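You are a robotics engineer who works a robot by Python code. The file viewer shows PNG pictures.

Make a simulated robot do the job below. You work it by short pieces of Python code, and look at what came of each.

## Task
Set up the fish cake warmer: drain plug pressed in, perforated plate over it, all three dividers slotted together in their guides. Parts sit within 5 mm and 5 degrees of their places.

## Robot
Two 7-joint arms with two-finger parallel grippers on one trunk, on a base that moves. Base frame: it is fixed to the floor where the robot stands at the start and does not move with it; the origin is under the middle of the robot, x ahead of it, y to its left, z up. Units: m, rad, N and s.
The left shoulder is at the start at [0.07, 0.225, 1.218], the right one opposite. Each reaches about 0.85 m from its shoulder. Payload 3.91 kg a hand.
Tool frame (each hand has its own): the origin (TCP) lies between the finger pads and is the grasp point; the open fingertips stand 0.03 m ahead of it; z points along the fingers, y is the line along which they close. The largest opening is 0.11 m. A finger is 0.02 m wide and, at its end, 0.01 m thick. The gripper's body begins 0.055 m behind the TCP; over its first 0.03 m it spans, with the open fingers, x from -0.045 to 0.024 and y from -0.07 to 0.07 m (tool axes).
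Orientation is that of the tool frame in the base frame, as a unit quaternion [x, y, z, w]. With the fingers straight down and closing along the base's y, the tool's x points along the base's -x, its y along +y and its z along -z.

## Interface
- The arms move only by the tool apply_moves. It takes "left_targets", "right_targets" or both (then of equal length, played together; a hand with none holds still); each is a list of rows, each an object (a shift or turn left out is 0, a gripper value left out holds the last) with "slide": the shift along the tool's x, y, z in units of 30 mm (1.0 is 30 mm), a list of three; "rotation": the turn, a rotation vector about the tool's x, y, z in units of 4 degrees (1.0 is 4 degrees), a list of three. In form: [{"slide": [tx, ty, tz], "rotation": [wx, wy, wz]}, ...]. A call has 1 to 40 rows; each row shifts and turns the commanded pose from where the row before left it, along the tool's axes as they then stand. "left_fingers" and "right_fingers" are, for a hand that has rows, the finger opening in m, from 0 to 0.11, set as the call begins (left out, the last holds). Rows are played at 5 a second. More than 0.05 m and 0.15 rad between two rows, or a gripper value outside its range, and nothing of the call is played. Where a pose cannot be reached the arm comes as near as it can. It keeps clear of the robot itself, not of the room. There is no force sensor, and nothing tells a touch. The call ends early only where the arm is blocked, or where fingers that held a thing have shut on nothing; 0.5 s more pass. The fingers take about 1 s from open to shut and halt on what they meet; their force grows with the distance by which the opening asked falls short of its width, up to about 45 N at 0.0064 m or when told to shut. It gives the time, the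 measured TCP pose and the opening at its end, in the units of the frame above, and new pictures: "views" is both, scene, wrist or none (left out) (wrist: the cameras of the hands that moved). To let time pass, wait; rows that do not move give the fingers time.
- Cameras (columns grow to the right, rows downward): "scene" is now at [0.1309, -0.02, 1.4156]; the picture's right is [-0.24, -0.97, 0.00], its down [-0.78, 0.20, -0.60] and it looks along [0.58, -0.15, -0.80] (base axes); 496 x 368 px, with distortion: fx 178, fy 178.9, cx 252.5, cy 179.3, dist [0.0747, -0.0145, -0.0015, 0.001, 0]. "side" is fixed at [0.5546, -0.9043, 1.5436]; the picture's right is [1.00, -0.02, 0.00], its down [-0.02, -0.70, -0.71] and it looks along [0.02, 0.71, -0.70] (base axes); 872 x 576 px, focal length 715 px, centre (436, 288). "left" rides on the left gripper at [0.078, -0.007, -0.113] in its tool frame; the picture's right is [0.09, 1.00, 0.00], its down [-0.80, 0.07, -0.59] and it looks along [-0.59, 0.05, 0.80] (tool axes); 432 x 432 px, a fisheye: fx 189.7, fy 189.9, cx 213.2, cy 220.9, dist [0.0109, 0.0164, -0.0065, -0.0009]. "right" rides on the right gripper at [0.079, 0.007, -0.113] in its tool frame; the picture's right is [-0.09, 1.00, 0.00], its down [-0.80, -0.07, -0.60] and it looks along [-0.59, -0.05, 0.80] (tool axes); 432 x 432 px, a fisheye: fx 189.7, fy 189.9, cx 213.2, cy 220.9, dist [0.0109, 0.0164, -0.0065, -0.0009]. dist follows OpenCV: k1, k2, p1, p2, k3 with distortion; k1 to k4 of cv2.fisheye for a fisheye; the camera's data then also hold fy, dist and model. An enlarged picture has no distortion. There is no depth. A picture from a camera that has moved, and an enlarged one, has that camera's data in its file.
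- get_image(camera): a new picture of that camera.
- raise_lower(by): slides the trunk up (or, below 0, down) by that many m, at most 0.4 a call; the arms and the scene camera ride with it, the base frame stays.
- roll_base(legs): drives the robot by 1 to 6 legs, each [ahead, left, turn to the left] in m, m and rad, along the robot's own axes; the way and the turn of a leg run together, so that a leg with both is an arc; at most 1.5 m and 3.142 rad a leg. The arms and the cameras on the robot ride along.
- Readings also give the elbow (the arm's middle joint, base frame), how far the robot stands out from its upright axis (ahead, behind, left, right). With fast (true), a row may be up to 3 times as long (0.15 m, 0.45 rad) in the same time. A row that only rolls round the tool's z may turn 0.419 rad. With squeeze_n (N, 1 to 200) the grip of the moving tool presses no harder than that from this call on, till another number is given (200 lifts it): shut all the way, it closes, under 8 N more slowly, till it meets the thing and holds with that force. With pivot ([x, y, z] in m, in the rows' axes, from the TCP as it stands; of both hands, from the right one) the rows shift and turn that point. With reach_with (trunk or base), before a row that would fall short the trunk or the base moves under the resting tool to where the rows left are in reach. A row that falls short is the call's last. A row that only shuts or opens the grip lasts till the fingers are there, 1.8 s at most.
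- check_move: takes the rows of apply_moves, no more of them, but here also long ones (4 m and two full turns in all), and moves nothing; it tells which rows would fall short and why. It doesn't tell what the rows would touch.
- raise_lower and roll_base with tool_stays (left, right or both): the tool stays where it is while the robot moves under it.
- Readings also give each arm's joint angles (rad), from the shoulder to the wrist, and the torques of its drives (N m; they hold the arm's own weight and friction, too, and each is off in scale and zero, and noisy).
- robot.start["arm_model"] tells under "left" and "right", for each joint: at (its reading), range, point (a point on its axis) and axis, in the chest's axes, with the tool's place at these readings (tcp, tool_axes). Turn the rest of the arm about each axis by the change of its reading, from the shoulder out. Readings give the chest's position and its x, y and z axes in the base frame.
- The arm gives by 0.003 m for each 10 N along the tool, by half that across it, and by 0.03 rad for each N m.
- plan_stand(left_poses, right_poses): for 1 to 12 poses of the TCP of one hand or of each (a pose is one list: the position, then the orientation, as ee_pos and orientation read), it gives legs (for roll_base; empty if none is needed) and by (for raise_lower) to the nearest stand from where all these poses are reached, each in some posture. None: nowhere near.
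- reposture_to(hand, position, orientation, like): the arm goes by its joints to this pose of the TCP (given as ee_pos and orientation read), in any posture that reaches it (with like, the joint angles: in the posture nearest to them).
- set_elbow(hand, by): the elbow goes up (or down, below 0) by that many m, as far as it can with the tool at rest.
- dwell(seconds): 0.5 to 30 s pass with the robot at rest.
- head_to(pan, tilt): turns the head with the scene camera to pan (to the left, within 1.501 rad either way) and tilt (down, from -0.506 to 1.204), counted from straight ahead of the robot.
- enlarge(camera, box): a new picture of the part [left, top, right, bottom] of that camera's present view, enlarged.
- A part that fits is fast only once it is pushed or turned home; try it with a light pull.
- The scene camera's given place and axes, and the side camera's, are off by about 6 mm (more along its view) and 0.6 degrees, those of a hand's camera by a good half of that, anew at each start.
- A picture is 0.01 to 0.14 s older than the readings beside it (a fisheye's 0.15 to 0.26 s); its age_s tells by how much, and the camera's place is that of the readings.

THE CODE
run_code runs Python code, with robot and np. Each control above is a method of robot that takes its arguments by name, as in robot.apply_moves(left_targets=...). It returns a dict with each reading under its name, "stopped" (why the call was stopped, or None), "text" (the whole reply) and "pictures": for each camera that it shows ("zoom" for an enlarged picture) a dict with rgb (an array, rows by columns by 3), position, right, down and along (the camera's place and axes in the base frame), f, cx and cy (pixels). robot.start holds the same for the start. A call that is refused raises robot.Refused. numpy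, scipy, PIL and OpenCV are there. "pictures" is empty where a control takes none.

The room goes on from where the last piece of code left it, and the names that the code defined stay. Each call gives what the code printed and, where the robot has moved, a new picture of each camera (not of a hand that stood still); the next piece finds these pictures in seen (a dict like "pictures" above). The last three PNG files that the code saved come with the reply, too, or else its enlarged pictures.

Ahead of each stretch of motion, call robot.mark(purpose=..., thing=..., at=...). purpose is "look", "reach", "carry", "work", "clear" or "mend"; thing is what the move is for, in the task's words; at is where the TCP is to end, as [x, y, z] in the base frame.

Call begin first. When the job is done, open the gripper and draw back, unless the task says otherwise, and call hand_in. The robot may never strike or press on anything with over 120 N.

Request:
begin()

```text
The code runs in /workdir/runs/start0.
t: 0.0
left_ee_pos: [0.5407, 0.1218, 1.1734]
left_orientation: [-0.001, 1.0, -0.001, -0.001]
left_gripper_width: 0.11
left_joint angles: [2.377, 0.243, -2.178, 1.321, -1.461, 0.833, 2.447]
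left_joint torques: [16.54, 0.6, 5.86, -5.84, -0.04, -0.01, 0.1]
left_elbow: [0.2864, 0.2834, 1.4215]
right_ee_pos: [0.4412, -0.2591, 1.1744]
right_orientation: [0.001, 1.0, 0.0, 0.0]
right_gripper_width: 0.11
right_joint angles: [-0.339, 2.501, 0.641, 1.871, -1.333, 0.834, 2.445]
right_joint torques: [11.16, 4.26, 5.04, -6.07, -0.02, 0.03, 0.13]
right_elbow: [0.1648, -0.397, 1.448]
trunk travel left (down, up): [-0.713, 0.227]
robot x, y, heading: [-0.0001, -0.0001, 0.003]
stands out: [0.592, 0.265, 0.36, 0.476]
chest position: [0.0043, -0.0007, 1.2166]
chest axes: [[1.0, 0.0, -0.004], [0.0, 1.0, 0.0007], [0.004, -0.0007, 1.0]]
head pan, tilt: [-0.248, 0.925]
at 0 s; pictures: scene, right, left, side
```

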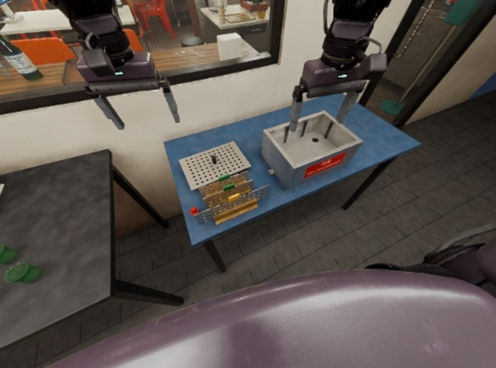

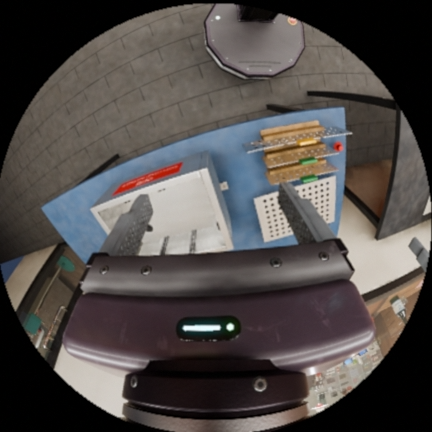

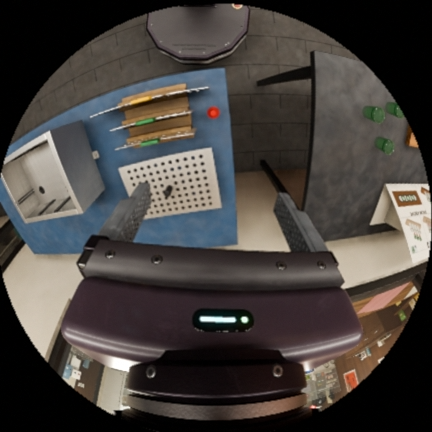

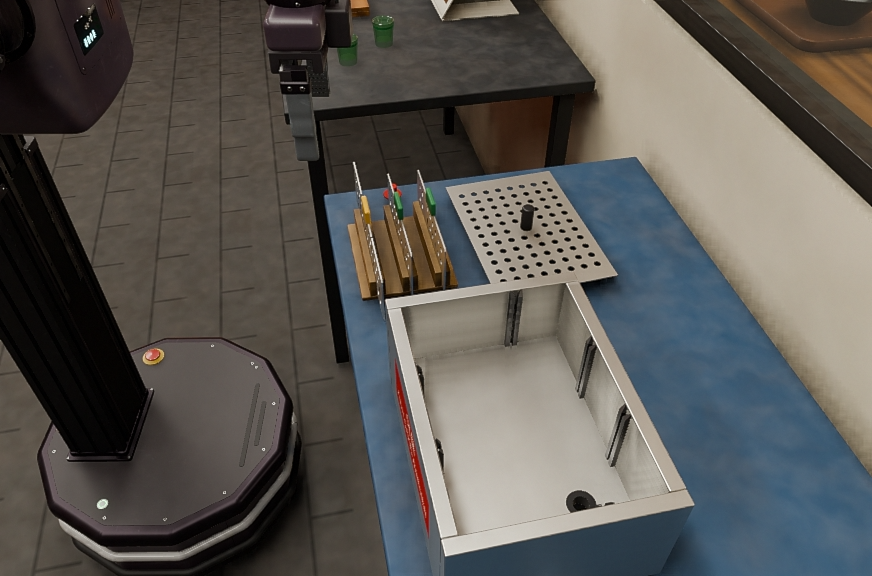

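```python
import os, json
print(os.getcwd())
print(robot.start.keys())
print(robot.start['text'])
print(robot.start['arm_model'])
for k,v in robot.start['pictures'].items():
    print(k, {a:(b if a!='rgb' else b.shape) for a,b in v.items()})
z1=robot.enlarge(camera='side', box=[330,150,480,320])
z2=robot.enlarge(camera='side', box=[370,270,710,576])
z3=robot.enlarge(camera='scene', box=[170,130,280,235])
print(z1['text'])
print({a:(b if a!='rgb' else b.shape) for a,b in z1['pictures']['zoom'].items()})
```

```text
/workdir/runs/start0
dict_keys(['stopped', 'text', 't', 'left_ee_pos', 'left_orientation', 'left_gripper_width', 'left_joint angles', 'left_joint torques', 'left_elbow', 'right_ee_pos', 'right_orientation', 'right_gripper_width', 'right_joint angles', 'right_joint torques', 'right_elbow', 'trunk travel left (down, up)', 'robot x, y, heading', 'stands out', 'chest position', 'chest axes', 'head pan, tilt', 'pictures', 'arm_model'])
t: 0.0
left_ee_pos: [0.5407, 0.1218, 1.1734]
left_orientation: [-0.001, 1.0, -0.001, -0.001]
left_gripper_width: 0.11
left_joint angles: [2.377, 0.243, -2.178, 1.321, -1.461, 0.833, 2.447]
left_joint torques: [16.54, 0.6, 5.86, -5.84, -0.04, -0.01, 0.1]
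left_elbow: [0.2864, 0.2834, 1.4215]
right_ee_pos: [0.4412, -0.2591, 1.1744]
right_orientation: [0.001, 1.0, 0.0, 0.0]
right_gripper_width: 0.11
right_joint angles: [-0.339, 2.501, 0.641, 1.871, -1.333, 0.834, 2.445]
right_joint torques: [11.16, 4.26, 5.04, -6.07, -0.02, 0.03, 0.13]
right_elbow: [0.1648, -0.397, 1.448]
trunk travel left (down, up): [-0.713, 0.227]
robot x, y, heading: [-0.0001, -0.0001, 0.003]
stands out: [0.592, 0.265, 0.36, 0.476]
chest position: [0.0043, -0.0007, 1.2166]
chest axes: [[1.0, 0.0, -0.004], [0.0, 1.0, 0.0007], [0.004, -0.0007, 1.0]]
head pan, tilt: [-0.248, 0.925]
{'left': {'at': [2.37661, 0.24347, -2.17904, 1.32034, -1.46102, 0.832, 2.44678], 'range': [[-1.15192, 2.96706], [-0.40143, 2.56563], [-2.56563, 2.56563], [0.03491, 2.51327], [-1.46608, 1.46608], [-2.00713, 2.00713], [-3.00197, 3.00197]], 'point': [[0.0651, 0.1559, 0.0003], [0.0651, 0.2259, 0.0003], [0.1253, 0.2476, 0.0635], [0.2769, 0.2824, 0.2061], [0.4863, 0.0882, 0.2015], [0.5293, 0.1236, 0.1513], [0.5297, 0.1236, 0.0963]], 'axis': [[0.0, -1.0, 0.0007], [-0.7242, 0.0005, 0.6896], [-0.6692, -0.2416, -0.7027], [0.4994, 0.5541, -0.6661], [-0.512, -0.4315, -0.7427], [-0.64, 0.7684, -0.0052], [-0.0072, 0.0007, 1.0]], 'slides': [False, False, False, False, False, False, False], 'tcp': [0.5307, 0.1235, -0.0387], 'tool_axes': [[-1.0, 0.0002, -0.0072], [0.0002, 1.0, -0.0007], [0.0072, -0.0007, -1.0]]}, 'right': {'at': [-0.33894, 2.50018, 0.64106, 1.87029, -1.33396, 0.83497, 2.44573], 'range': [[-1.15192, 2.96706], [-0.40143, 2.56563], [-2.56563, 2.56563], [0.03491, 2.51327], [-1.46608, 1.46608], [-2.00713, 2.00713], [-3.00197, 3.00197]], 'point': [[0.0651, -0.1541, 0.0006], [0.0651, -0.2241, 0.0006], [0.0888, -0.2779, 0.0688], [0.1616, -0.3939, 0.2293], [0.3878, -0.2217, 0.2007], [0.4308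, -0.2574, 0.1507], [0.4312, -0.2574, 0.0957]], 'axis': [[0.0, -1.0, 0.0007], [-0.9444, 0.0002, 0.3288], [0.2634, -0.5977, 0.7572], [-0.4072, 0.6427, 0.649], [0.5098, -0.4297, 0.7453], [0.6412, 0.7674, 0.0039], [0.0072, -0.0009, -1.0]], 'slides': [False, False, False, False, False, False, False], 'tcp': [0.4322, -0.2575, -0.0393], 'tool_axes': [[-1.0, 0.0001, -0.0072], [0.0001, 1.0, -0.0009], [0.0072, -0.0009, -1.0]]}}
scene {'position': array([ 0.1309, -0.02  ,  1.4156]), 'right': array([-2.445e-01, -9.696e-01,  3.000e-04]), 'down': array([-0.7772,  0.1958, -0.5981]), 'along': array([ 0.5799, -0.1465, -0.8014]), 'f': 178.0, 'cx': 252.5, 'cy': 179.3, 'fy': 178.9, 'dist': array([ 0.0747, -0.0145, -0.0015,  0.001 ,  0.    ]), 'model': 'radial', 'age_s': 0.039, 'rgb': (368, 496, 3)}
right {'position': array([ 0.3629, -0.2517,  1.2868]), 'right': array([ 8.730e-02,  9.962e-01, -4.000e-04]), 'down': array([ 0.8014, -0.07  ,  0.594 ]), 'along': array([ 0.5917, -0.0521, -0.8045]), 'f': 189.7, 'cx': 213.2, 'cy': 220.9, 'fy': 189.9, 'dist': array([ 0.0109,  0.0164, -0.0065, -0.0009]), 'model': 'fisheye', 'age_s': 0.23, 'rgb': (432, 432, 3)}
left {'position': array([0.4605, 0.1147, 1.288 ]), 'right': array([-8.90e-02,  9.96e-01, -2.00e-04]), 'down': array([0.8007, 0.0716, 0.5949]), 'along': array([ 0.5925,  0.0528, -0.8038]), 'f': 189.7, 'cx': 213.2, 'cy': 220.9, 'fy': 189.9, 'dist': array([ 0.0109,  0.0164, -0.0065, -0.0009]), 'model': 'fisheye', 'age_s': 0.193, 'rgb': (432, 432, 3)}
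side {'position': array([ 0.5546, -0.9043,  1.5436]), 'right': array([ 0.9997, -0.0249,  0.    ]), 'down': array([-0.0175, -0.7016, -0.7124]), 'along': array([ 0.0177,  0.7122, -0.7018]), 'f': 715.3, 'cx': 436.0, 'cy': 288.0, 'age_s': 0.126, 'rgb': (576, 872, 3)}
3.39 times; it has an f, cx and cy of its own
{'position': array([ 0.5546, -0.9043,  1.5436]), 'right': array([ 0.9997, -0.0249,  0.    ]), 'down': array([-0.0175, -0.7016, -0.7124]), 'along': array([ 0.0177,  0.7122, -0.7018]), 'f': 2423.5, 'cx': 541.0, 'cy': 467.6, 'age_s': 0.126, 'rgb': (576, 872, 3)}
at 0 s; pictures: 002_zoom.png, 003_zoom.png, 004_zoom.png
```

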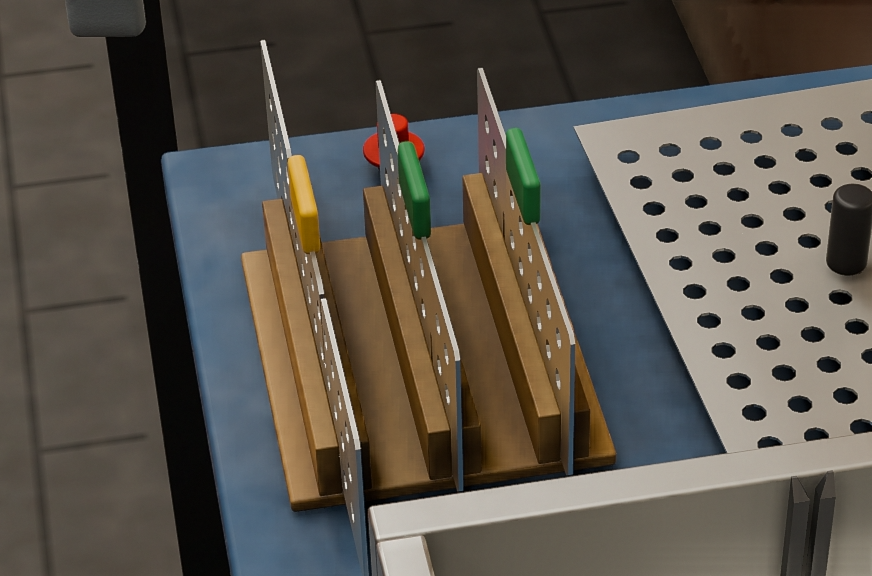

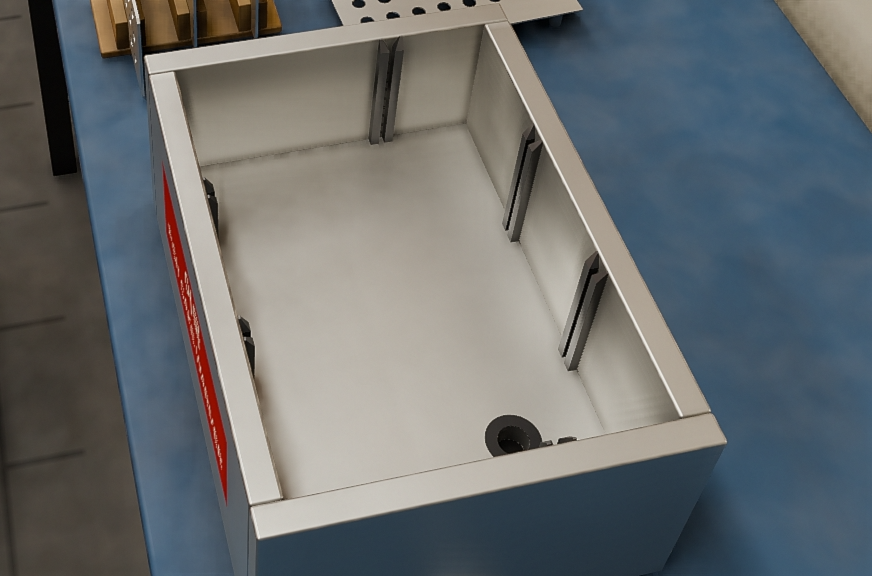

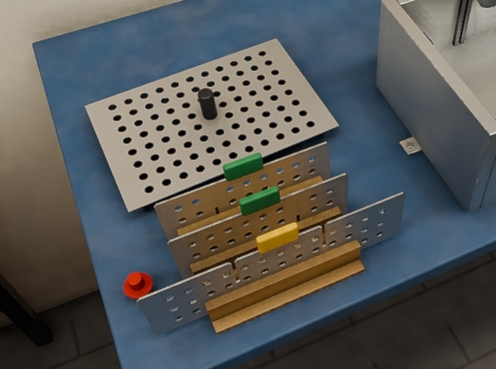

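```python
from PIL import Image
import cv2
P={}
def zoom(cam,box,name,scale=1,save=True):
    r=robot.enlarge(camera=cam, box=box)
    p=r['pictures']['zoom']; P[name]=p
    if save:
        im=Image.fromarray(p['rgb'].astype('uint8'))
        if scale!=1: im=im.resize((int(im.width*scale),int(im.height*scale)),Image.LANCZOS)
        im.save(name+'.png')
    print(name,r['text'],p['rgb'].shape,p['f'],p['cx'],p['cy'])
    return p
P['s_rack']=z1['pictures']['zoom'];P['s_box']=z2['pictures']['zoom'];P['c_parts']=z3['pictures']['zoom']
zoom('scene',[185,168,275,230],'c_rack',2)
zoom('scene',[255,105,370,195],'c_box',2)
zoom('left',[85,70,230,225],'l_parts',2)
```

```text
c_rack 5.55 times; it has an f, cx and cy of its own (369, 496, 3) 988.5 371.0 76.2
c_box 4.17 times; it has an f, cx and cy of its own (369, 496, 3) 741.5 5.2 303.7
l_parts 1.79 times; it has an f, cx and cy of its own (432, 432, 3) 340.0 376.8 423.2
at 0 s; pictures: c_rack.png, c_box.png, l_parts.png
```

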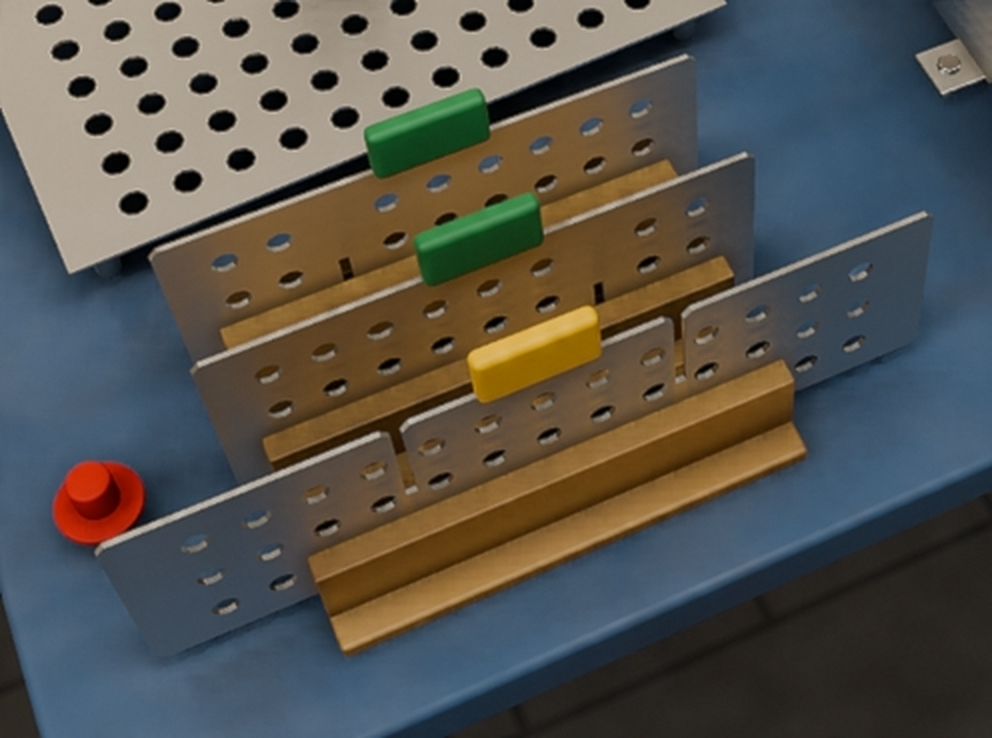

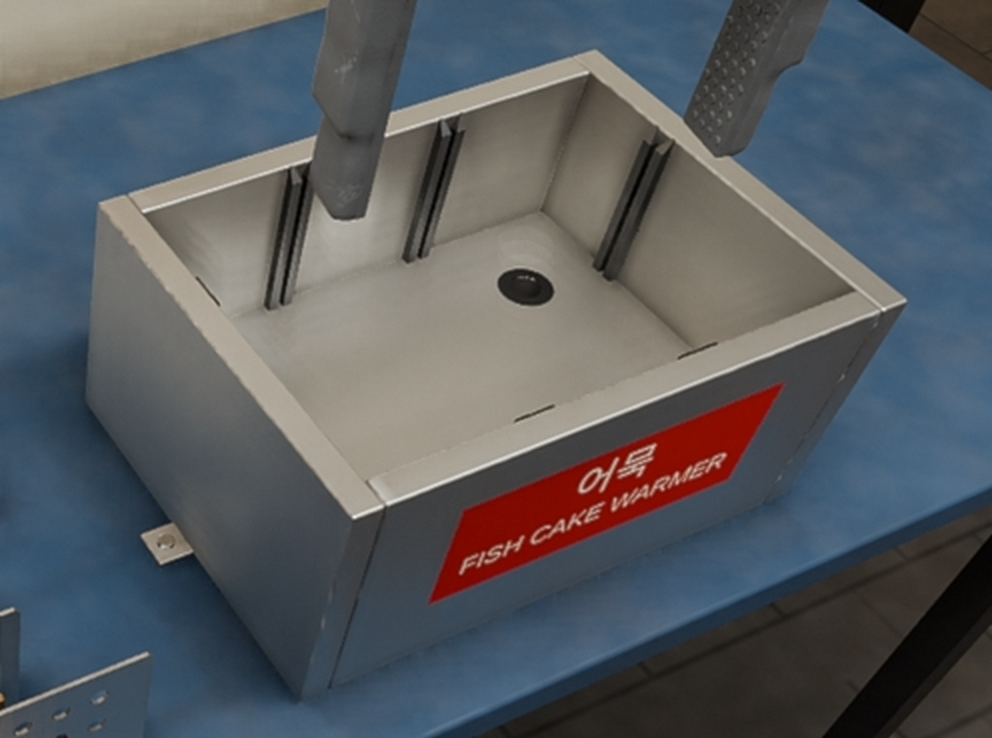

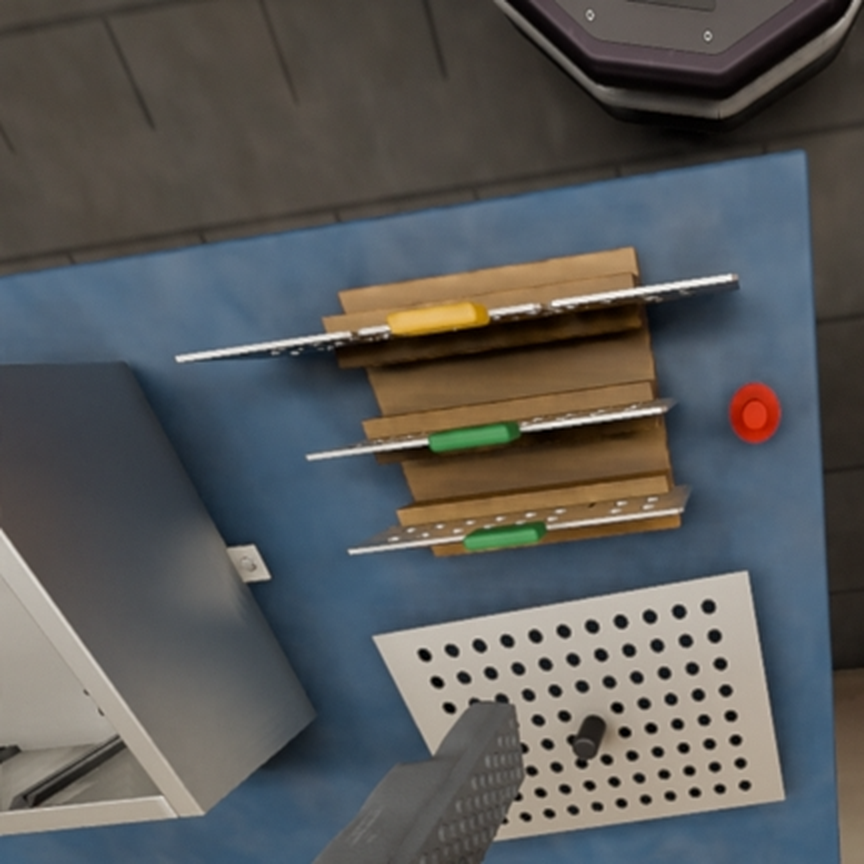

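```python
zoom('right',[240,105,360,245],'r_parts',2)
zoom('right',[85,140,240,260],'r_box',2)
zoom('side',[435,160,630,295],'s_plate',1)
for k in P: print(k,{a:b for a,b in P[k].items() if a!='rgb'})
```

```text
r_parts 2.15 times; it has an f, cx and cy of its own (432, 432, 3) 408.5 -46.1 367.0
r_box 2.27 times; it has an f, cx and cy of its own (432, 432, 3) 430.3 367.0 278.7
s_plate 4.27 times; it has an f, cx and cy of its own (576, 872, 3) 3051.8 24.3 546.1
s_rack {'position': array([ 0.5546, -0.9043,  1.5436]), 'right': array([ 0.9997, -0.0249,  0.    ]), 'down': array([-0.0175, -0.7016, -0.7124]), 'along': array([ 0.0177,  0.7122, -0.7018]), 'f': 2423.5, 'cx': 541.0, 'cy': 467.6, 'age_s': 0.126}
s_box {'position': array([ 0.5546, -0.9043,  1.5436]), 'right': array([ 0.9997, -0.0249,  0.    ]), 'down': array([-0.0175, -0.7016, -0.7124]), 'along': array([ 0.0177,  0.7122, -0.7018]), 'f': 1346.4, 'cx': 240.2, 'cy': 33.9, 'age_s': 0.126}
c_parts {'position': array([ 0.1309, -0.02  ,  1.4156]), 'right': array([-2.445e-01, -9.696e-01,  3.000e-04]), 'down': array([-0.7772,  0.1958, -0.5981]), 'along': array([ 0.5799, -0.1465, -0.8014]), 'f': 633.2, 'cx': 343.9, 'cy': 173.0, 'age_s': 0.039}
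c_rack {'position': array([ 0.1309, -0.02  ,  1.4156]), 'right': array([-2.445e-01, -9.696e-01,  3.000e-04]), 'down': array([-0.7772,  0.1958, -0.5981]), 'along': array([ 0.5799, -0.1465, -0.8014]), 'f': 988.5, 'cx': 371.0, 'cy': 76.2, 'age_s': 0.039}
c_box {'position': array([ 0.1309, -0.02  ,  1.4156]), 'right': array([-2.445e-01, -9.696e-01,  3.000e-04]), 'down': array([-0.7772,  0.1958, -0.5981]), 'along': array([ 0.5799, -0.1465, -0.8014]), 'f': 741.5, 'cx': 5.2, 'cy': 303.7, 'age_s': 0.039}
l_parts {'position': array([0.4605, 0.1147, 1.288 ]), 'right': array([-8.90e-02,  9.96e-01, -2.00e-04]), 'down': array([0.8007, 0.0716, 0.5949]), 'along': array([ 0.5925,  0.0528, -0.8038]), 'f': 340.0, 'cx': 376.8, 'cy': 423.2, 'age_s': 0.193}
r_parts {'position': array([ 0.3629, -0.2517,  1.2868]), 'right': array([ 8.730e-02,  9.962e-01, -4.000e-04]), 'down': array([ 0.8014, -0.07  ,  0.594 ]), 'along': array([ 0.5917, -0.0521, -0.8045]), 'f': 408.5, 'cx': -46.1, 'cy': 367.0, 'age_s': 0.23}
r_box {'position': array([ 0.3629, -0.2517,  1.2868]), 'right': array([ 8.730e-02,  9.962e-01, -4.000e-04]), 'down': array([ 0.8014, -0.07  ,  0.594 ]), 'along': array([ 0.5917, -0.0521, -0.8045]), 'f': 430.3, 'cx': 367.0, 'cy': 278.7, 'age_s': 0.23}
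s_plate {'position': array([ 0.5546, -0.9043,  1.5436]), 'right': array([ 0.9997, -0.0249,  0.    ]), 'down': array([-0.0175, -0.7016, -0.7124]), 'along': array([ 0.0177,  0.7122, -0.7018]), 'f': 3051.8, 'cx': 24.3, 'cy': 546.1, 'age_s': 0.126}
at 0 s; pictures: r_parts.png, r_box.png, s_plate.png
```

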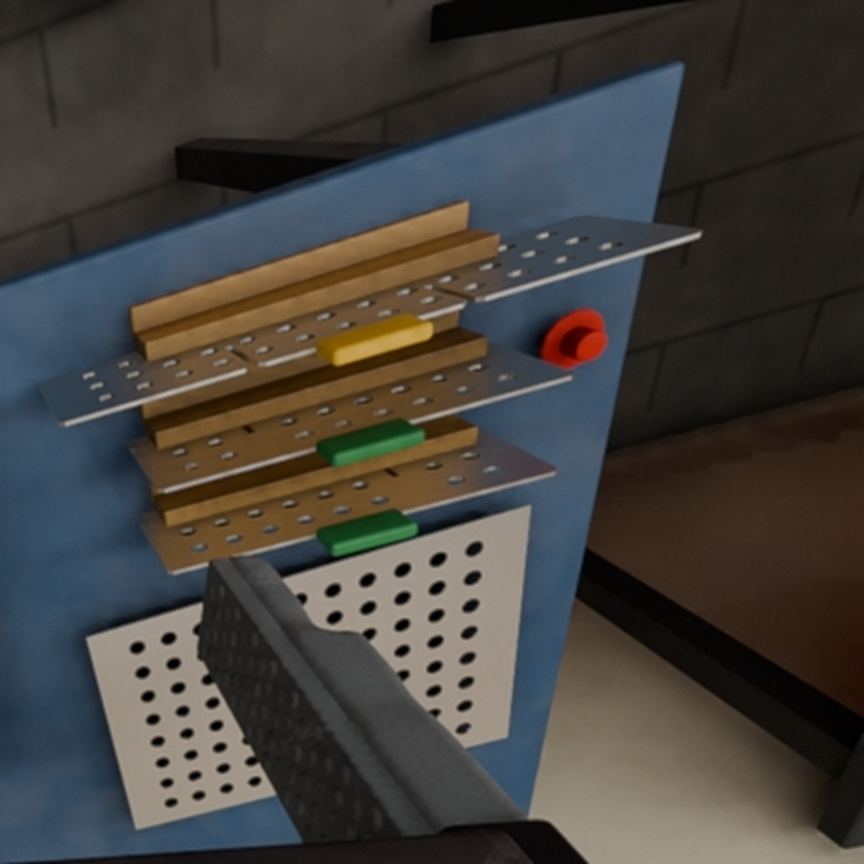

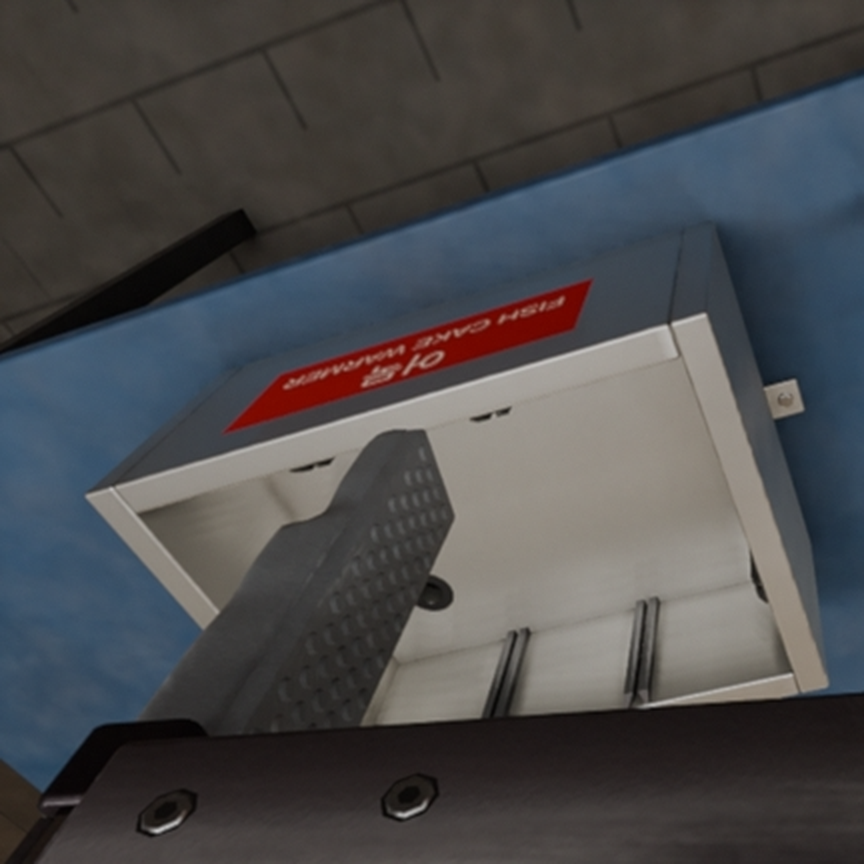

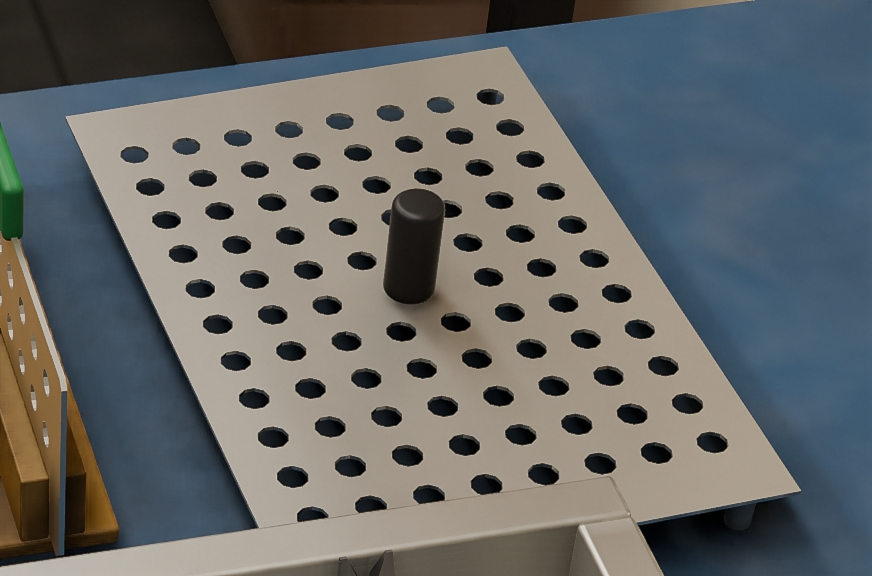

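```python
from scipy.spatial.transform import Rotation as Rot
from scipy.optimize import least_squares
np.set_printoptions(precision=4,suppress=True,linewidth=160)
def camR(p):
    M=np.array([p['right'],p['down'],p['along']]).T
    U,_,Vt=np.linalg.svd(M); return U@Vt
sc={'c_rack':2,'c_box':2,'l_parts':2,'r_parts':2,'r_box':2}
obs={
'BNL':{'c_box':(353,516),'r_box':(706,314),'s_box':(145,56)},
'BFL':{'c_box':(99,203),'r_box':(828,686),'l_parts':(203,814),'s_plate':(611,477)},
'BNR':{'c_box':(906,301),'r_box':(86,495),'s_box':(256,538)},
'BFR':{'c_box':(595,50),'s_box':(727,442)},
'Ll':{'c_rack':(99,546),'l_parts':(737,278),'r_parts':(700,235),'s_rack':(263,41)},
'Lr':{'c_rack':(928,213),'l_parts':(177,359),'r_parts':(63,424),'s_rack':(358,447)},
'Al':{'c_rack':(194,367),'l_parts':(668,406),'r_parts':(571,377),'s_rack':(379,82)},
'Ar':{'c_rack':(750,154),'l_parts':(307,457),'r_parts':(158,491),'s_rack':(458,359)},
'Bl':{'c_rack':(152,255),'l_parts':(683,510),'r_parts':(555,470),'s_rack':(481,69)},
'Br':{'c_rack':(692,57),'l_parts':(349,552),'r_parts':(172,572),'s_rack':(573,343)},
'PNL':{'c_parts':(129,211),'l_parts':(748,571),'r_parts':(531,505),'s_plate':(66,116)},
'PNR':{'c_parts':(340,125),'l_parts':(373,637),'r_parts':(87,637)},
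'PFL':{'c_parts':(85,106),'l_parts':(785,800),'r_parts':(508,738),'s_plate':(507,46)},
'PFR':{'c_parts':(276,39),'r_parts':(136,829),'s_plate':(801,491)},
'TNL':{'l_parts':(805,151),'r_parts':(683,63),'s_rack':(162,153)},
'plugtop':{'c_rack':(87,481),'l_parts':(755,415),'r_parts':(591,345),'s_rack':(396,121)},
'knobtop':{'c_parts':(205,93.5),'l_parts':(585,745),'s_plate':(418,205)},
'drain':{'c_box':(525,286),'s_box':(513,436),'r_box':(432,592)},
'bolt':{'c_box':(167,542),'r_box':(785,399),'l_parts':(247,563)},
'botNL':{'c_box':(302,700),'r_box':(714,224)},
'botFL':{'c_box':(86,400),'l_parts':(315,716)},
'rackNL':{'c_rack':(342,648),'l_parts':(634,248),'r_parts':(468,202),'s_rack':(243,254)},
'rackNR':{'c_rack':(805,452),'l_parts':(339,292),'r_parts':(131,309),'s_rack':(292,503)},
'inFRbot':{'c_box':(541,210),'r_box':(398,662)},
'Lbl':{'c_rack':(162,657),'r_parts':(583,215)},
'Lbr':{'c_rack':(915,343),'r_parts':(40,383)},
}
cams=['s','c','l','r']
sig={'s':(0.006,0.0105),'c':(0.006,0.0105),'l':(0.0035,0.006),'r':(0.0035,0.006)}
def proj(p,X,d=None):
    R=camR(p); c=np.array(p['position'])
    if d is not None:
        c=c+R@d[:3]; R=R@Rot.from_rotvec(d[3:]).as_matrix()
    Y=(np.atleast_2d(X)-c)@R
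    return np.c_[p['f']*Y[:,0]/Y[:,2]+p['cx'],p['f']*Y[:,1]/Y[:,2]+p['cy']]
def ray(p,uv,d=None):
    R=camR(p); c=np.array(p['position'])
    if d is not None:
        c=c+R@d[:3]; R=R@Rot.from_rotvec(d[3:]).as_matrix()
    v=R@np.array([(uv[0]-p['cx'])/p['f'],(uv[1]-p['cy'])/p['f'],1]); return c,v/np.linalg.norm(v)
def tri(rays):
    A=np.zeros((3,3));b=np.zeros(3)
    for c,v in rays:
        M=np.eye(3)-np.outer(v,v);A+=M;b+=M@c
    return np.linalg.solve(A,b)
names=list(obs)
X0=np.array([tri([ray(P[k],np.array(uv)/sc.get(k,1)) for k,uv in obs[n].items()]) for n in names])
def res(x):
    D={c:x[6*i:6*i+6] for i,c in enumerate(cams)}; X=x[24:].reshape(-1,3); r=[]
    for i,n in enumerate(names):
        for k,uv in obs[n].items():
            s={'s':1.5,'c':0.9,'l':0.7,'r':0.8}[k[0]]
            r+=list((proj(P[k],X[i],D[k[0]])[0]-np.array(uv)/sc.get(k,1))/s)
    for c in cams: r+=list(D[c][:3]/sig[c][0])+list(D[c][3:]/sig[c][1])
    g=lambda n:X[names.index(n)]
    for grp in (['BNL','BFL','BNR','BFR'],['Ll','Lr','Al','Ar','Bl','Br'],['PNL','PNR','PFL','PFR']):
        z=np.array([g(n)[2] for n in grp]); r+=list((z-z.mean())/0.0005)
    return np.array(r)
s=least_squares(res,np.r_[np.zeros(24),X0.ravel()])
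D0={c:s.x[6*i:6*i+6] for i,c in enumerate(cams)}; X=s.x[24:].reshape(-1,3)
print(D0, np.sqrt(np.mean(s.fun**2)))
W={n:X[i] for i,n in enumerate(names)}
for i,n in enumerate(names): print(n,X[i],X0[i])
def seg(a,b):
    d=W[a]-W[b]; print(a,b,'len',round(np.linalg.norm(d),4),'ang',round(np.degrees(np.arctan2(d[1],d[0])),2),'mid',(W[a]+W[b])/2)
for a,b in [('BNL','BNR'),('BFL','BFR'),('BFL','BNL'),('BFR','BNR'),('Ll','Lr'),('Al','Ar'),('Bl','Br'),('PNL','PNR'),('PFL','PFR'),('PFL','PNL'),('PFR','PNR')]: seg(a,b)
```

```text
{'s': array([ 0.0015, -0.    ,  0.0042,  0.0018, -0.0042, -0.0119]), 'c': array([ 0.0003,  0.0062, -0.0055,  0.0049,  0.0052, -0.0009]), 'l': array([-0.0005,  0.0017, -0.0005, -0.0006,  0.0039,  0.0049]), 'r': array([-0.0011,  0.0006,  0.0013, -0.0023, -0.0004,  0.0035])} 0.5052421661478318
BNL [ 0.5055 -0.2778  0.9087] [ 0.5075 -0.2759  0.9063]
BFL [ 0.7465 -0.229   0.9086] [ 0.7491 -0.2287  0.9057]
BNR [ 0.5715 -0.607   0.9089] [ 0.5732 -0.6063  0.9057]
BFR [ 0.8139 -0.5587  0.9088] [ 0.8197 -0.5581  0.9002]
Ll [0.4363 0.1062 0.8488] [0.4373 0.1056 0.8509]
Lr [ 0.4946 -0.1836  0.8488] [ 0.4954 -0.1827  0.8495]
Al [0.4942 0.0719 0.8486] [0.4953 0.0721 0.849 ]
Ar [ 0.5352 -0.1298  0.8486] [ 0.5361 -0.1292  0.8484]
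Bl [0.5437 0.0821 0.8485] [0.545  0.0825 0.8479]
Br [ 0.5845 -0.1193  0.8486] [ 0.5857 -0.1186  0.8479]
PNL [0.5917 0.1245 0.783 ] [0.5932 0.1249 0.7818]
PNR [ 0.6633 -0.1528  0.783 ] [ 0.6597 -0.1507  0.7885]
PFL [0.7809 0.1734 0.783 ] [0.7852 0.1756 0.778 ]
PFR [ 0.8521 -0.1034  0.783 ] [ 0.8599 -0.0998  0.7737]
TNL [0.3733 0.1384 0.7558] [0.3738 0.1363 0.7581]
plugtop [0.4975 0.1221 0.7873] [0.4986 0.1217 0.788 ]
knobtop [0.721  0.0104 0.825 ] [0.7246 0.0102 0.8218]
drain [ 0.7272 -0.5004  0.8106] [ 0.7309 -0.5003  0.804 ]
bolt [ 0.6233 -0.2415  0.7625] [ 0.6202 -0.2383  0.7689]
botNL [ 0.5068 -0.2782  0.7581] [ 0.5064 -0.2748  0.7609]
botFL [ 0.7455 -0.2287  0.7611] [ 0.7364 -0.2207  0.775 ]
rackNL [0.4234 0.0447 0.7638] [0.4244 0.0442 0.7658]
rackNR [ 0.4587 -0.1316  0.7634] [ 0.4594 -0.1313  0.7646]
inFRbot [ 0.7964 -0.5488  0.8052] [ 0.8144 -0.5572  0.7865]
Lbl [0.4339 0.1052 0.7679] [0.4325 0.1044 0.7745]
Lbr [ 0.4938 -0.1846  0.7638] [ 0.4932 -0.1818  0.7676]
BNL BNR len 0.3357 ang 101.34 mid [ 0.5385 -0.4424  0.9088]
BFL BFR len 0.3365 ang 101.54 mid [ 0.7802 -0.3939  0.9087]
BFL BNL len 0.2459 ang 11.45 mid [ 0.626  -0.2534  0.9087]
BFR BNR len 0.2471 ang 11.26 mid [ 0.6927 -0.5828  0.9089]
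Ll Lr len 0.2956 ang 101.39 mid [ 0.4655 -0.0387  0.8488]
Al Ar len 0.2058 ang 101.48 mid [ 0.5147 -0.029   0.8486]
Bl Br len 0.2055 ang 101.45 mid [ 0.5641 -0.0186  0.8486]
PNL PNR len 0.2864 ang 104.49 mid [ 0.6275 -0.0141  0.783 ]
PFL PFR len 0.2858 ang 104.43 mid [0.8165 0.035  0.783 ]
PFL PNL len 0.1955 ang 14.48 mid [0.6863 0.1489 0.783 ]
PFR PNR len 0.1952 ang 14.65 mid [ 0.7577 -0.1281  0.783 ]
at 0 s; pictures: none, as the robot has not moved
```

```python
zoom('side',[470,275,600,365],'s_g1',1.5)
zoom('side',[550,325,670,420],'s_g2',1.5)
zoom('side',[550,430,690,525],'s_g3',1.5)
```

```text
s_g1 6.40 times; it has an f, cx and cy of its own (576, 872, 3) 4577.6 -197.6 83.2
s_g2 6.06 times; it has an f, cx and cy of its own (576, 872, 3) 4336.7 -619.0 -224.3
s_g3 6.06 times; it has an f, cx and cy of its own (576, 872, 3) 4336.7 -679.6 -861.0
at 0 s; pictures: s_g1.png, s_g2.png, s_g3.png
```

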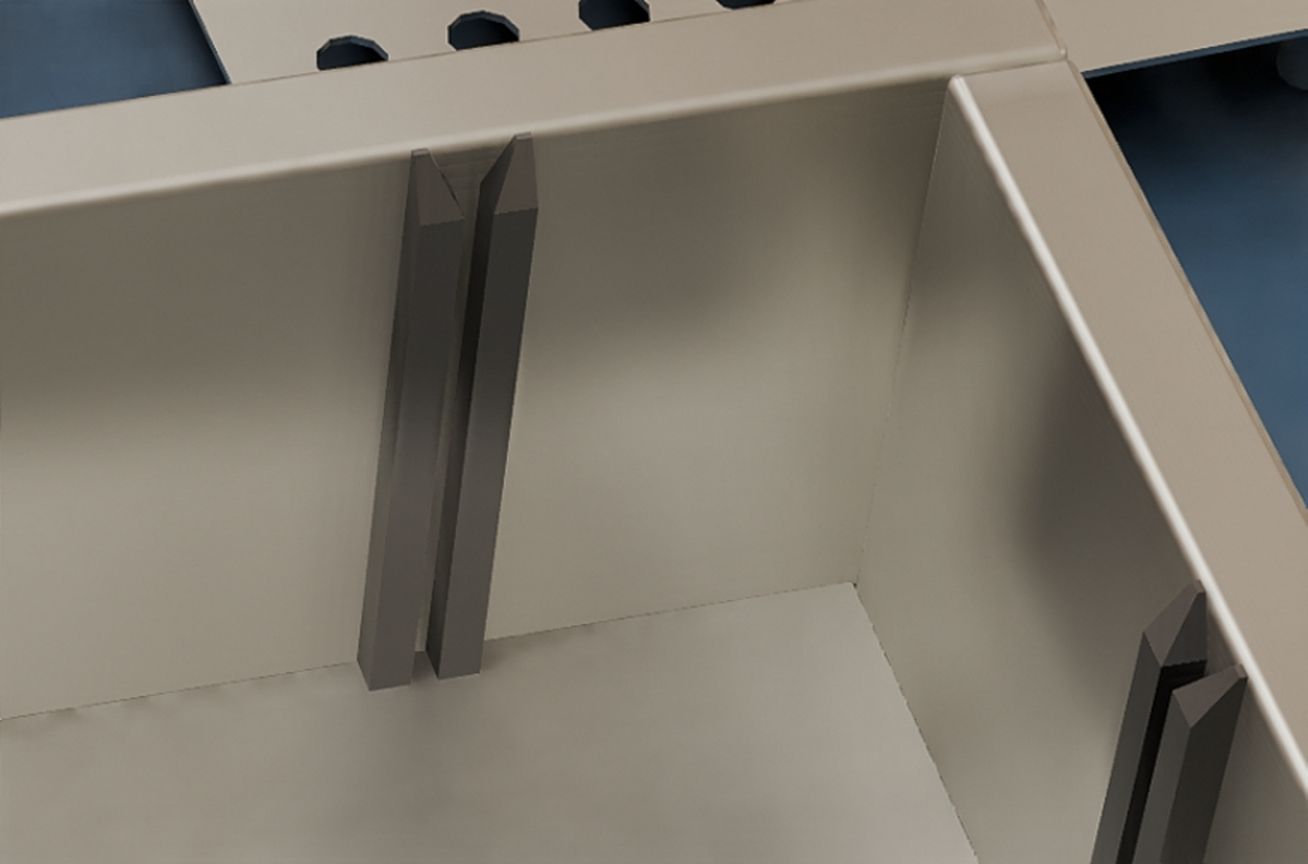

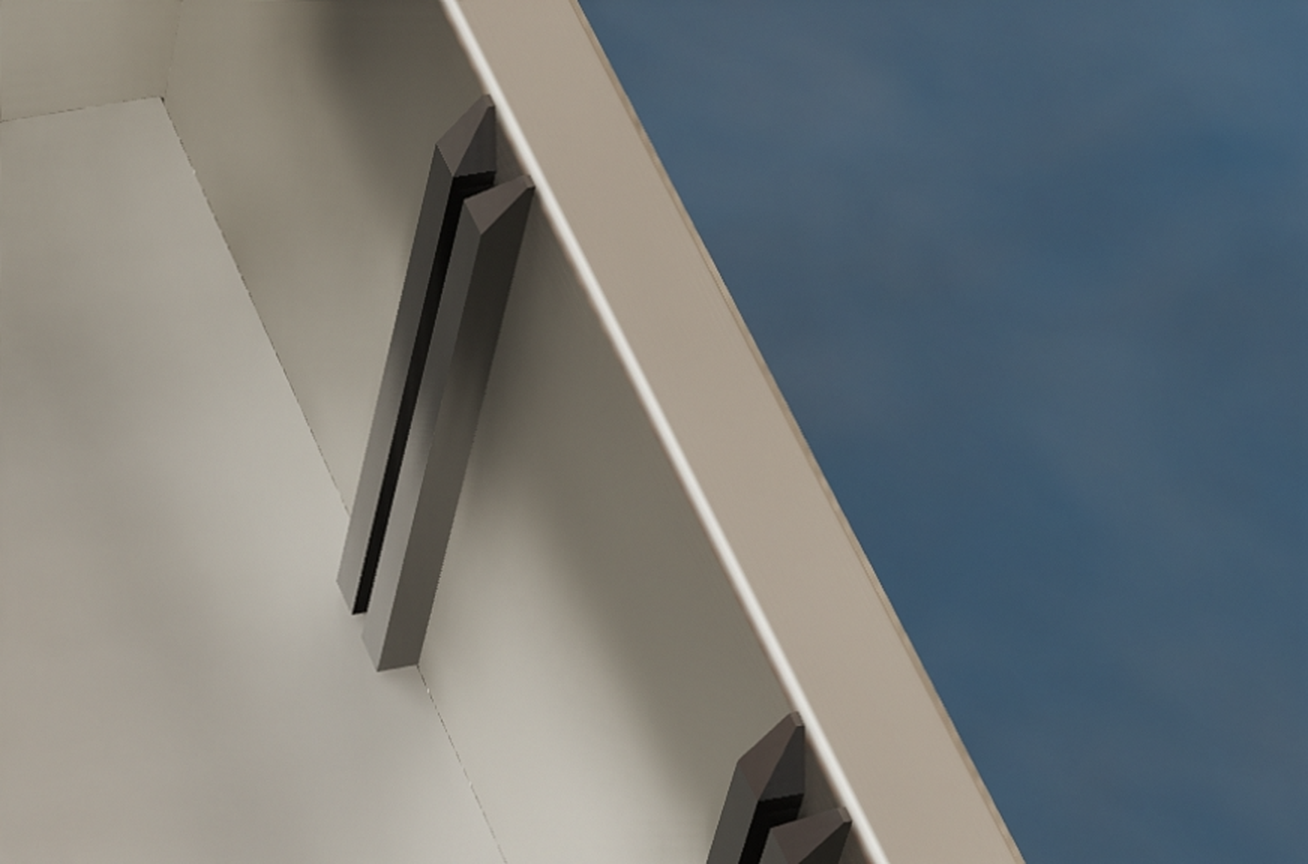

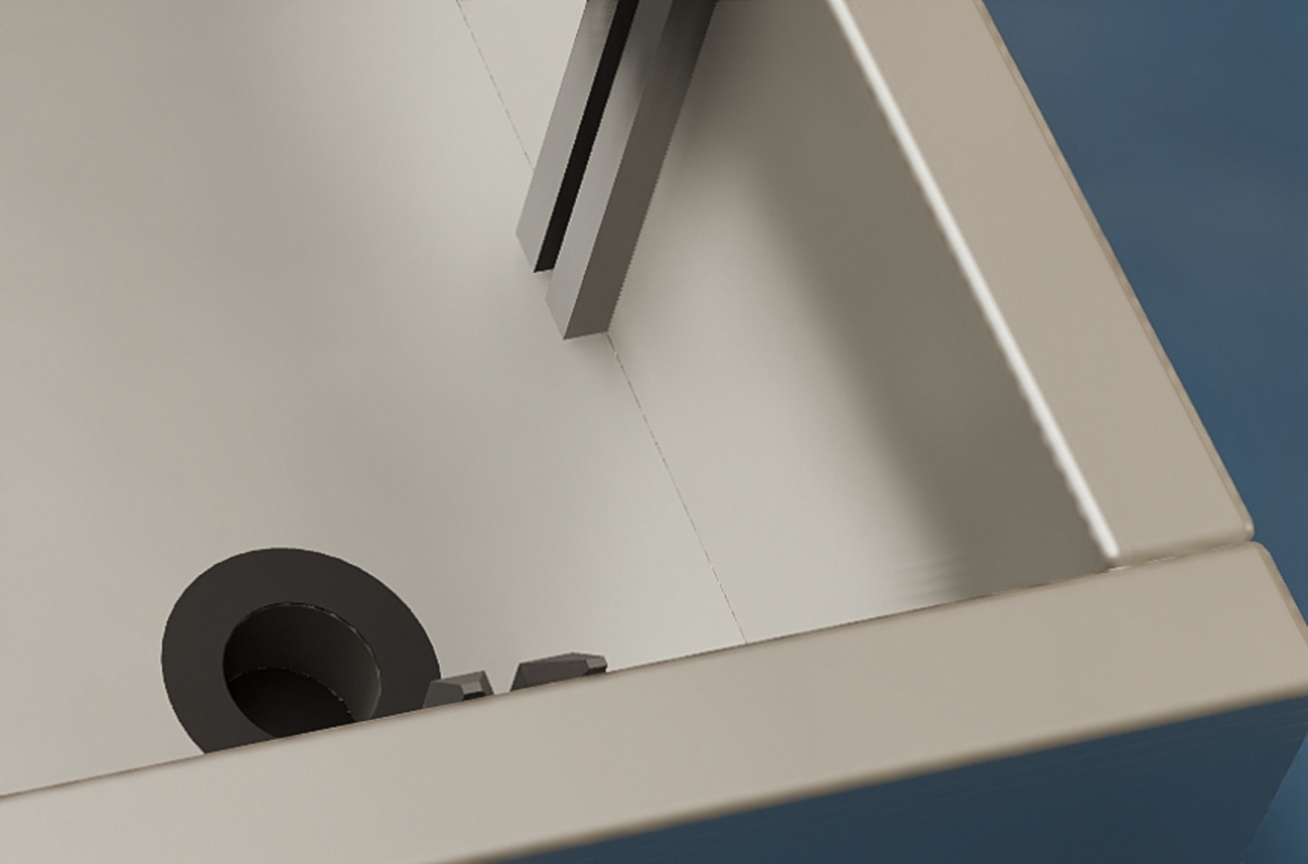

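```python
sc.update({'s_g1':1.5,'s_g2':1.5,'s_g3':1.5})
Bc=(W['BNL']+W['BFL']+W['BNR']+W['BFR'])/4; Byaw=np.radians(11.4)
def Rz(a): return Rot.from_euler('z',a).as_matrix()
def toB(X): return Rz(Byaw).T@(X-Bc)
def onplane(k,uv,n,X0,d=None):
    c,v=ray(P[k],(np.array(uv)+0.5)/sc.get(k,1)-0.5,D0.get(k[0]) if d is None else d)
    return c+v*np.dot(n,X0-c)/np.dot(n,v)
ez=np.array([0,0,1.]);eu=Rz(Byaw)[:,0];ev=Rz(Byaw)[:,1]
print(Bc)
print('inner FL top',toB(onplane('s_g1',(952,77),ez,Bc)),'outer',toB(onplane('s_g1',(1068,58),ez,Bc)))
print('inner FR top',toB(onplane('s_g3',(1110,568),ez,Bc)),'outer',toB(onplane('s_g3',(1256,540),ez,Bc)))
print('inner NL',toB(onplane('s_box',(176,71),ez,Bc)),'NR',toB(onplane('s_box',(283,499),ez,Bc)))
print('floor corner',toB(onplane('s_g1',(855,582),ev,Bc+ev*0.15)),toB(onplane('s_g1',(855,582),eu,Bc+eu*0.105)))
for uv in [(412,151),(429,149),(514,135),(531,133),(357,660),(427,650)]: print(uv,toB(onplane('s_g1',uv,ev,Bc+ev*0.15)))
for uv in [(420,226),(463,219),(495,214),(538,208),(370,690),(411,684),(439,679),(480,673)]: print(uv,toB(onplane('s_g1',uv,ev,Bc+ev*0.144)))
Fl=Bc-ez*0.10
for k,uvs in {'s_g1':[(357,660),(370,690),(411,684),(439,679),(480,673),(855,582)],'s_g2':[(336,581),(353,614),(362,637),(378,671),(417,665)],'s_g3':[(515,234),(534,272),(545,299),(564,339),(608,332),(162,655),(285,547),(440,672),(223,662),(381,685),(295,602)]}.items():
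    for uv in uvs: print(k,uv,toB(onplane(k,uv,ez,Fl)))
print('drain',toB(W['drain']))
zoom('side',[345,155,445,235],'s_plug',1.5)
zoom('scene',[180,198,210,225],'c_plug',2)
zoom('right',[325,132,355,162],'r_plug',2)
```

```text
[ 0.6594 -0.4181  0.9088]
inner FL top [0.1063 0.1502 0.    ] outer [0.1226 0.1504 0.    ]
inner FR top [ 0.1065 -0.151   0.    ] outer [ 0.1234 -0.1512 -0.    ]
inner NL [-0.1057  0.1501  0.    ] NR [-0.1062 -0.1508  0.    ]
floor corner [ 0.1056  0.15   -0.1   ] [ 0.105   0.1488 -0.0985]
(412, 151) [0.0317 0.15   0.0015]
(429, 149) [0.034  0.15   0.0014]
(514, 135) [0.0456 0.15   0.0016]
(531, 133) [0.0479 0.15   0.0015]
(357, 660) [ 0.0318  0.15   -0.0994]
(427, 650) [ 0.0421  0.15   -0.0997]
(420, 226) [ 0.0317  0.144  -0.0065]
(463, 219) [ 0.0375  0.144  -0.0064]
(495, 214) [ 0.0419  0.144  -0.0064]
(538, 208) [ 0.0478  0.144  -0.0065]
(370, 690) [ 0.0319  0.144  -0.0991]
(411, 684) [ 0.0379  0.144  -0.0993]
(439, 679) [ 0.042   0.144  -0.0992]
(480, 673) [ 0.048   0.144  -0.0993]
s_g1 (357, 660) [ 0.032   0.1505 -0.1   ]
s_g1 (370, 690) [ 0.0322  0.1447 -0.1   ]
s_g1 (411, 684) [ 0.0382  0.1446 -0.1   ]
s_g1 (439, 679) [ 0.0423  0.1447 -0.1   ]
s_g1 (480, 673) [ 0.0483  0.1446 -0.1   ]
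s_g1 (855, 582) [ 0.1056  0.15   -0.1   ]
s_g2 (336, 581) [ 0.0997  0.0582 -0.1   ]
s_g2 (353, 614) [ 0.1     0.0522 -0.1   ]
s_g2 (362, 637) [ 0.0998  0.0482 -0.1   ]
s_g2 (378, 671) [ 0.1     0.0422 -0.1   ]
s_g2 (417, 665) [ 0.1057  0.042  -0.1   ]
s_g3 (515, 234) [ 0.0998 -0.0426 -0.1   ]
s_g3 (534, 272) [ 0.1001 -0.0484 -0.1   ]
s_g3 (545, 299) [ 0.1    -0.0524 -0.1   ]
s_g3 (564, 339) [ 0.1002 -0.0585 -0.1   ]
s_g3 (608, 332) [ 0.1061 -0.0587 -0.1   ]
s_g3 (162, 655) [ 0.0347 -0.0899 -0.1   ]
s_g3 (285, 547) [ 0.0548 -0.079  -0.1   ]
s_g3 (440, 672) [ 0.0675 -0.0991 -0.1   ]
s_g3 (223, 662) [ 0.0418 -0.0923 -0.1   ]
s_g3 (381, 685) [ 0.0597 -0.0993 -0.1   ]
s_g3 (295, 602) [ 0.0533 -0.0865 -0.1   ]
drain [ 0.0502 -0.0941 -0.0981]
s_plug 7.20 times; it has an f, cx and cy of its own (576, 872, 3) 5149.8 731.2 957.6
c_plug 13.80 times; it has an f, cx and cy of its own (369, 496, 3) 2455.8 1033.5 -254.9
r_plug 7.23 times; it has an f, cx and cy of its own (432, 432, 3) 1371.5 -944.2 895.6
at 0 s; pictures: s_plug.png, c_plug.png, r_plug.png
```

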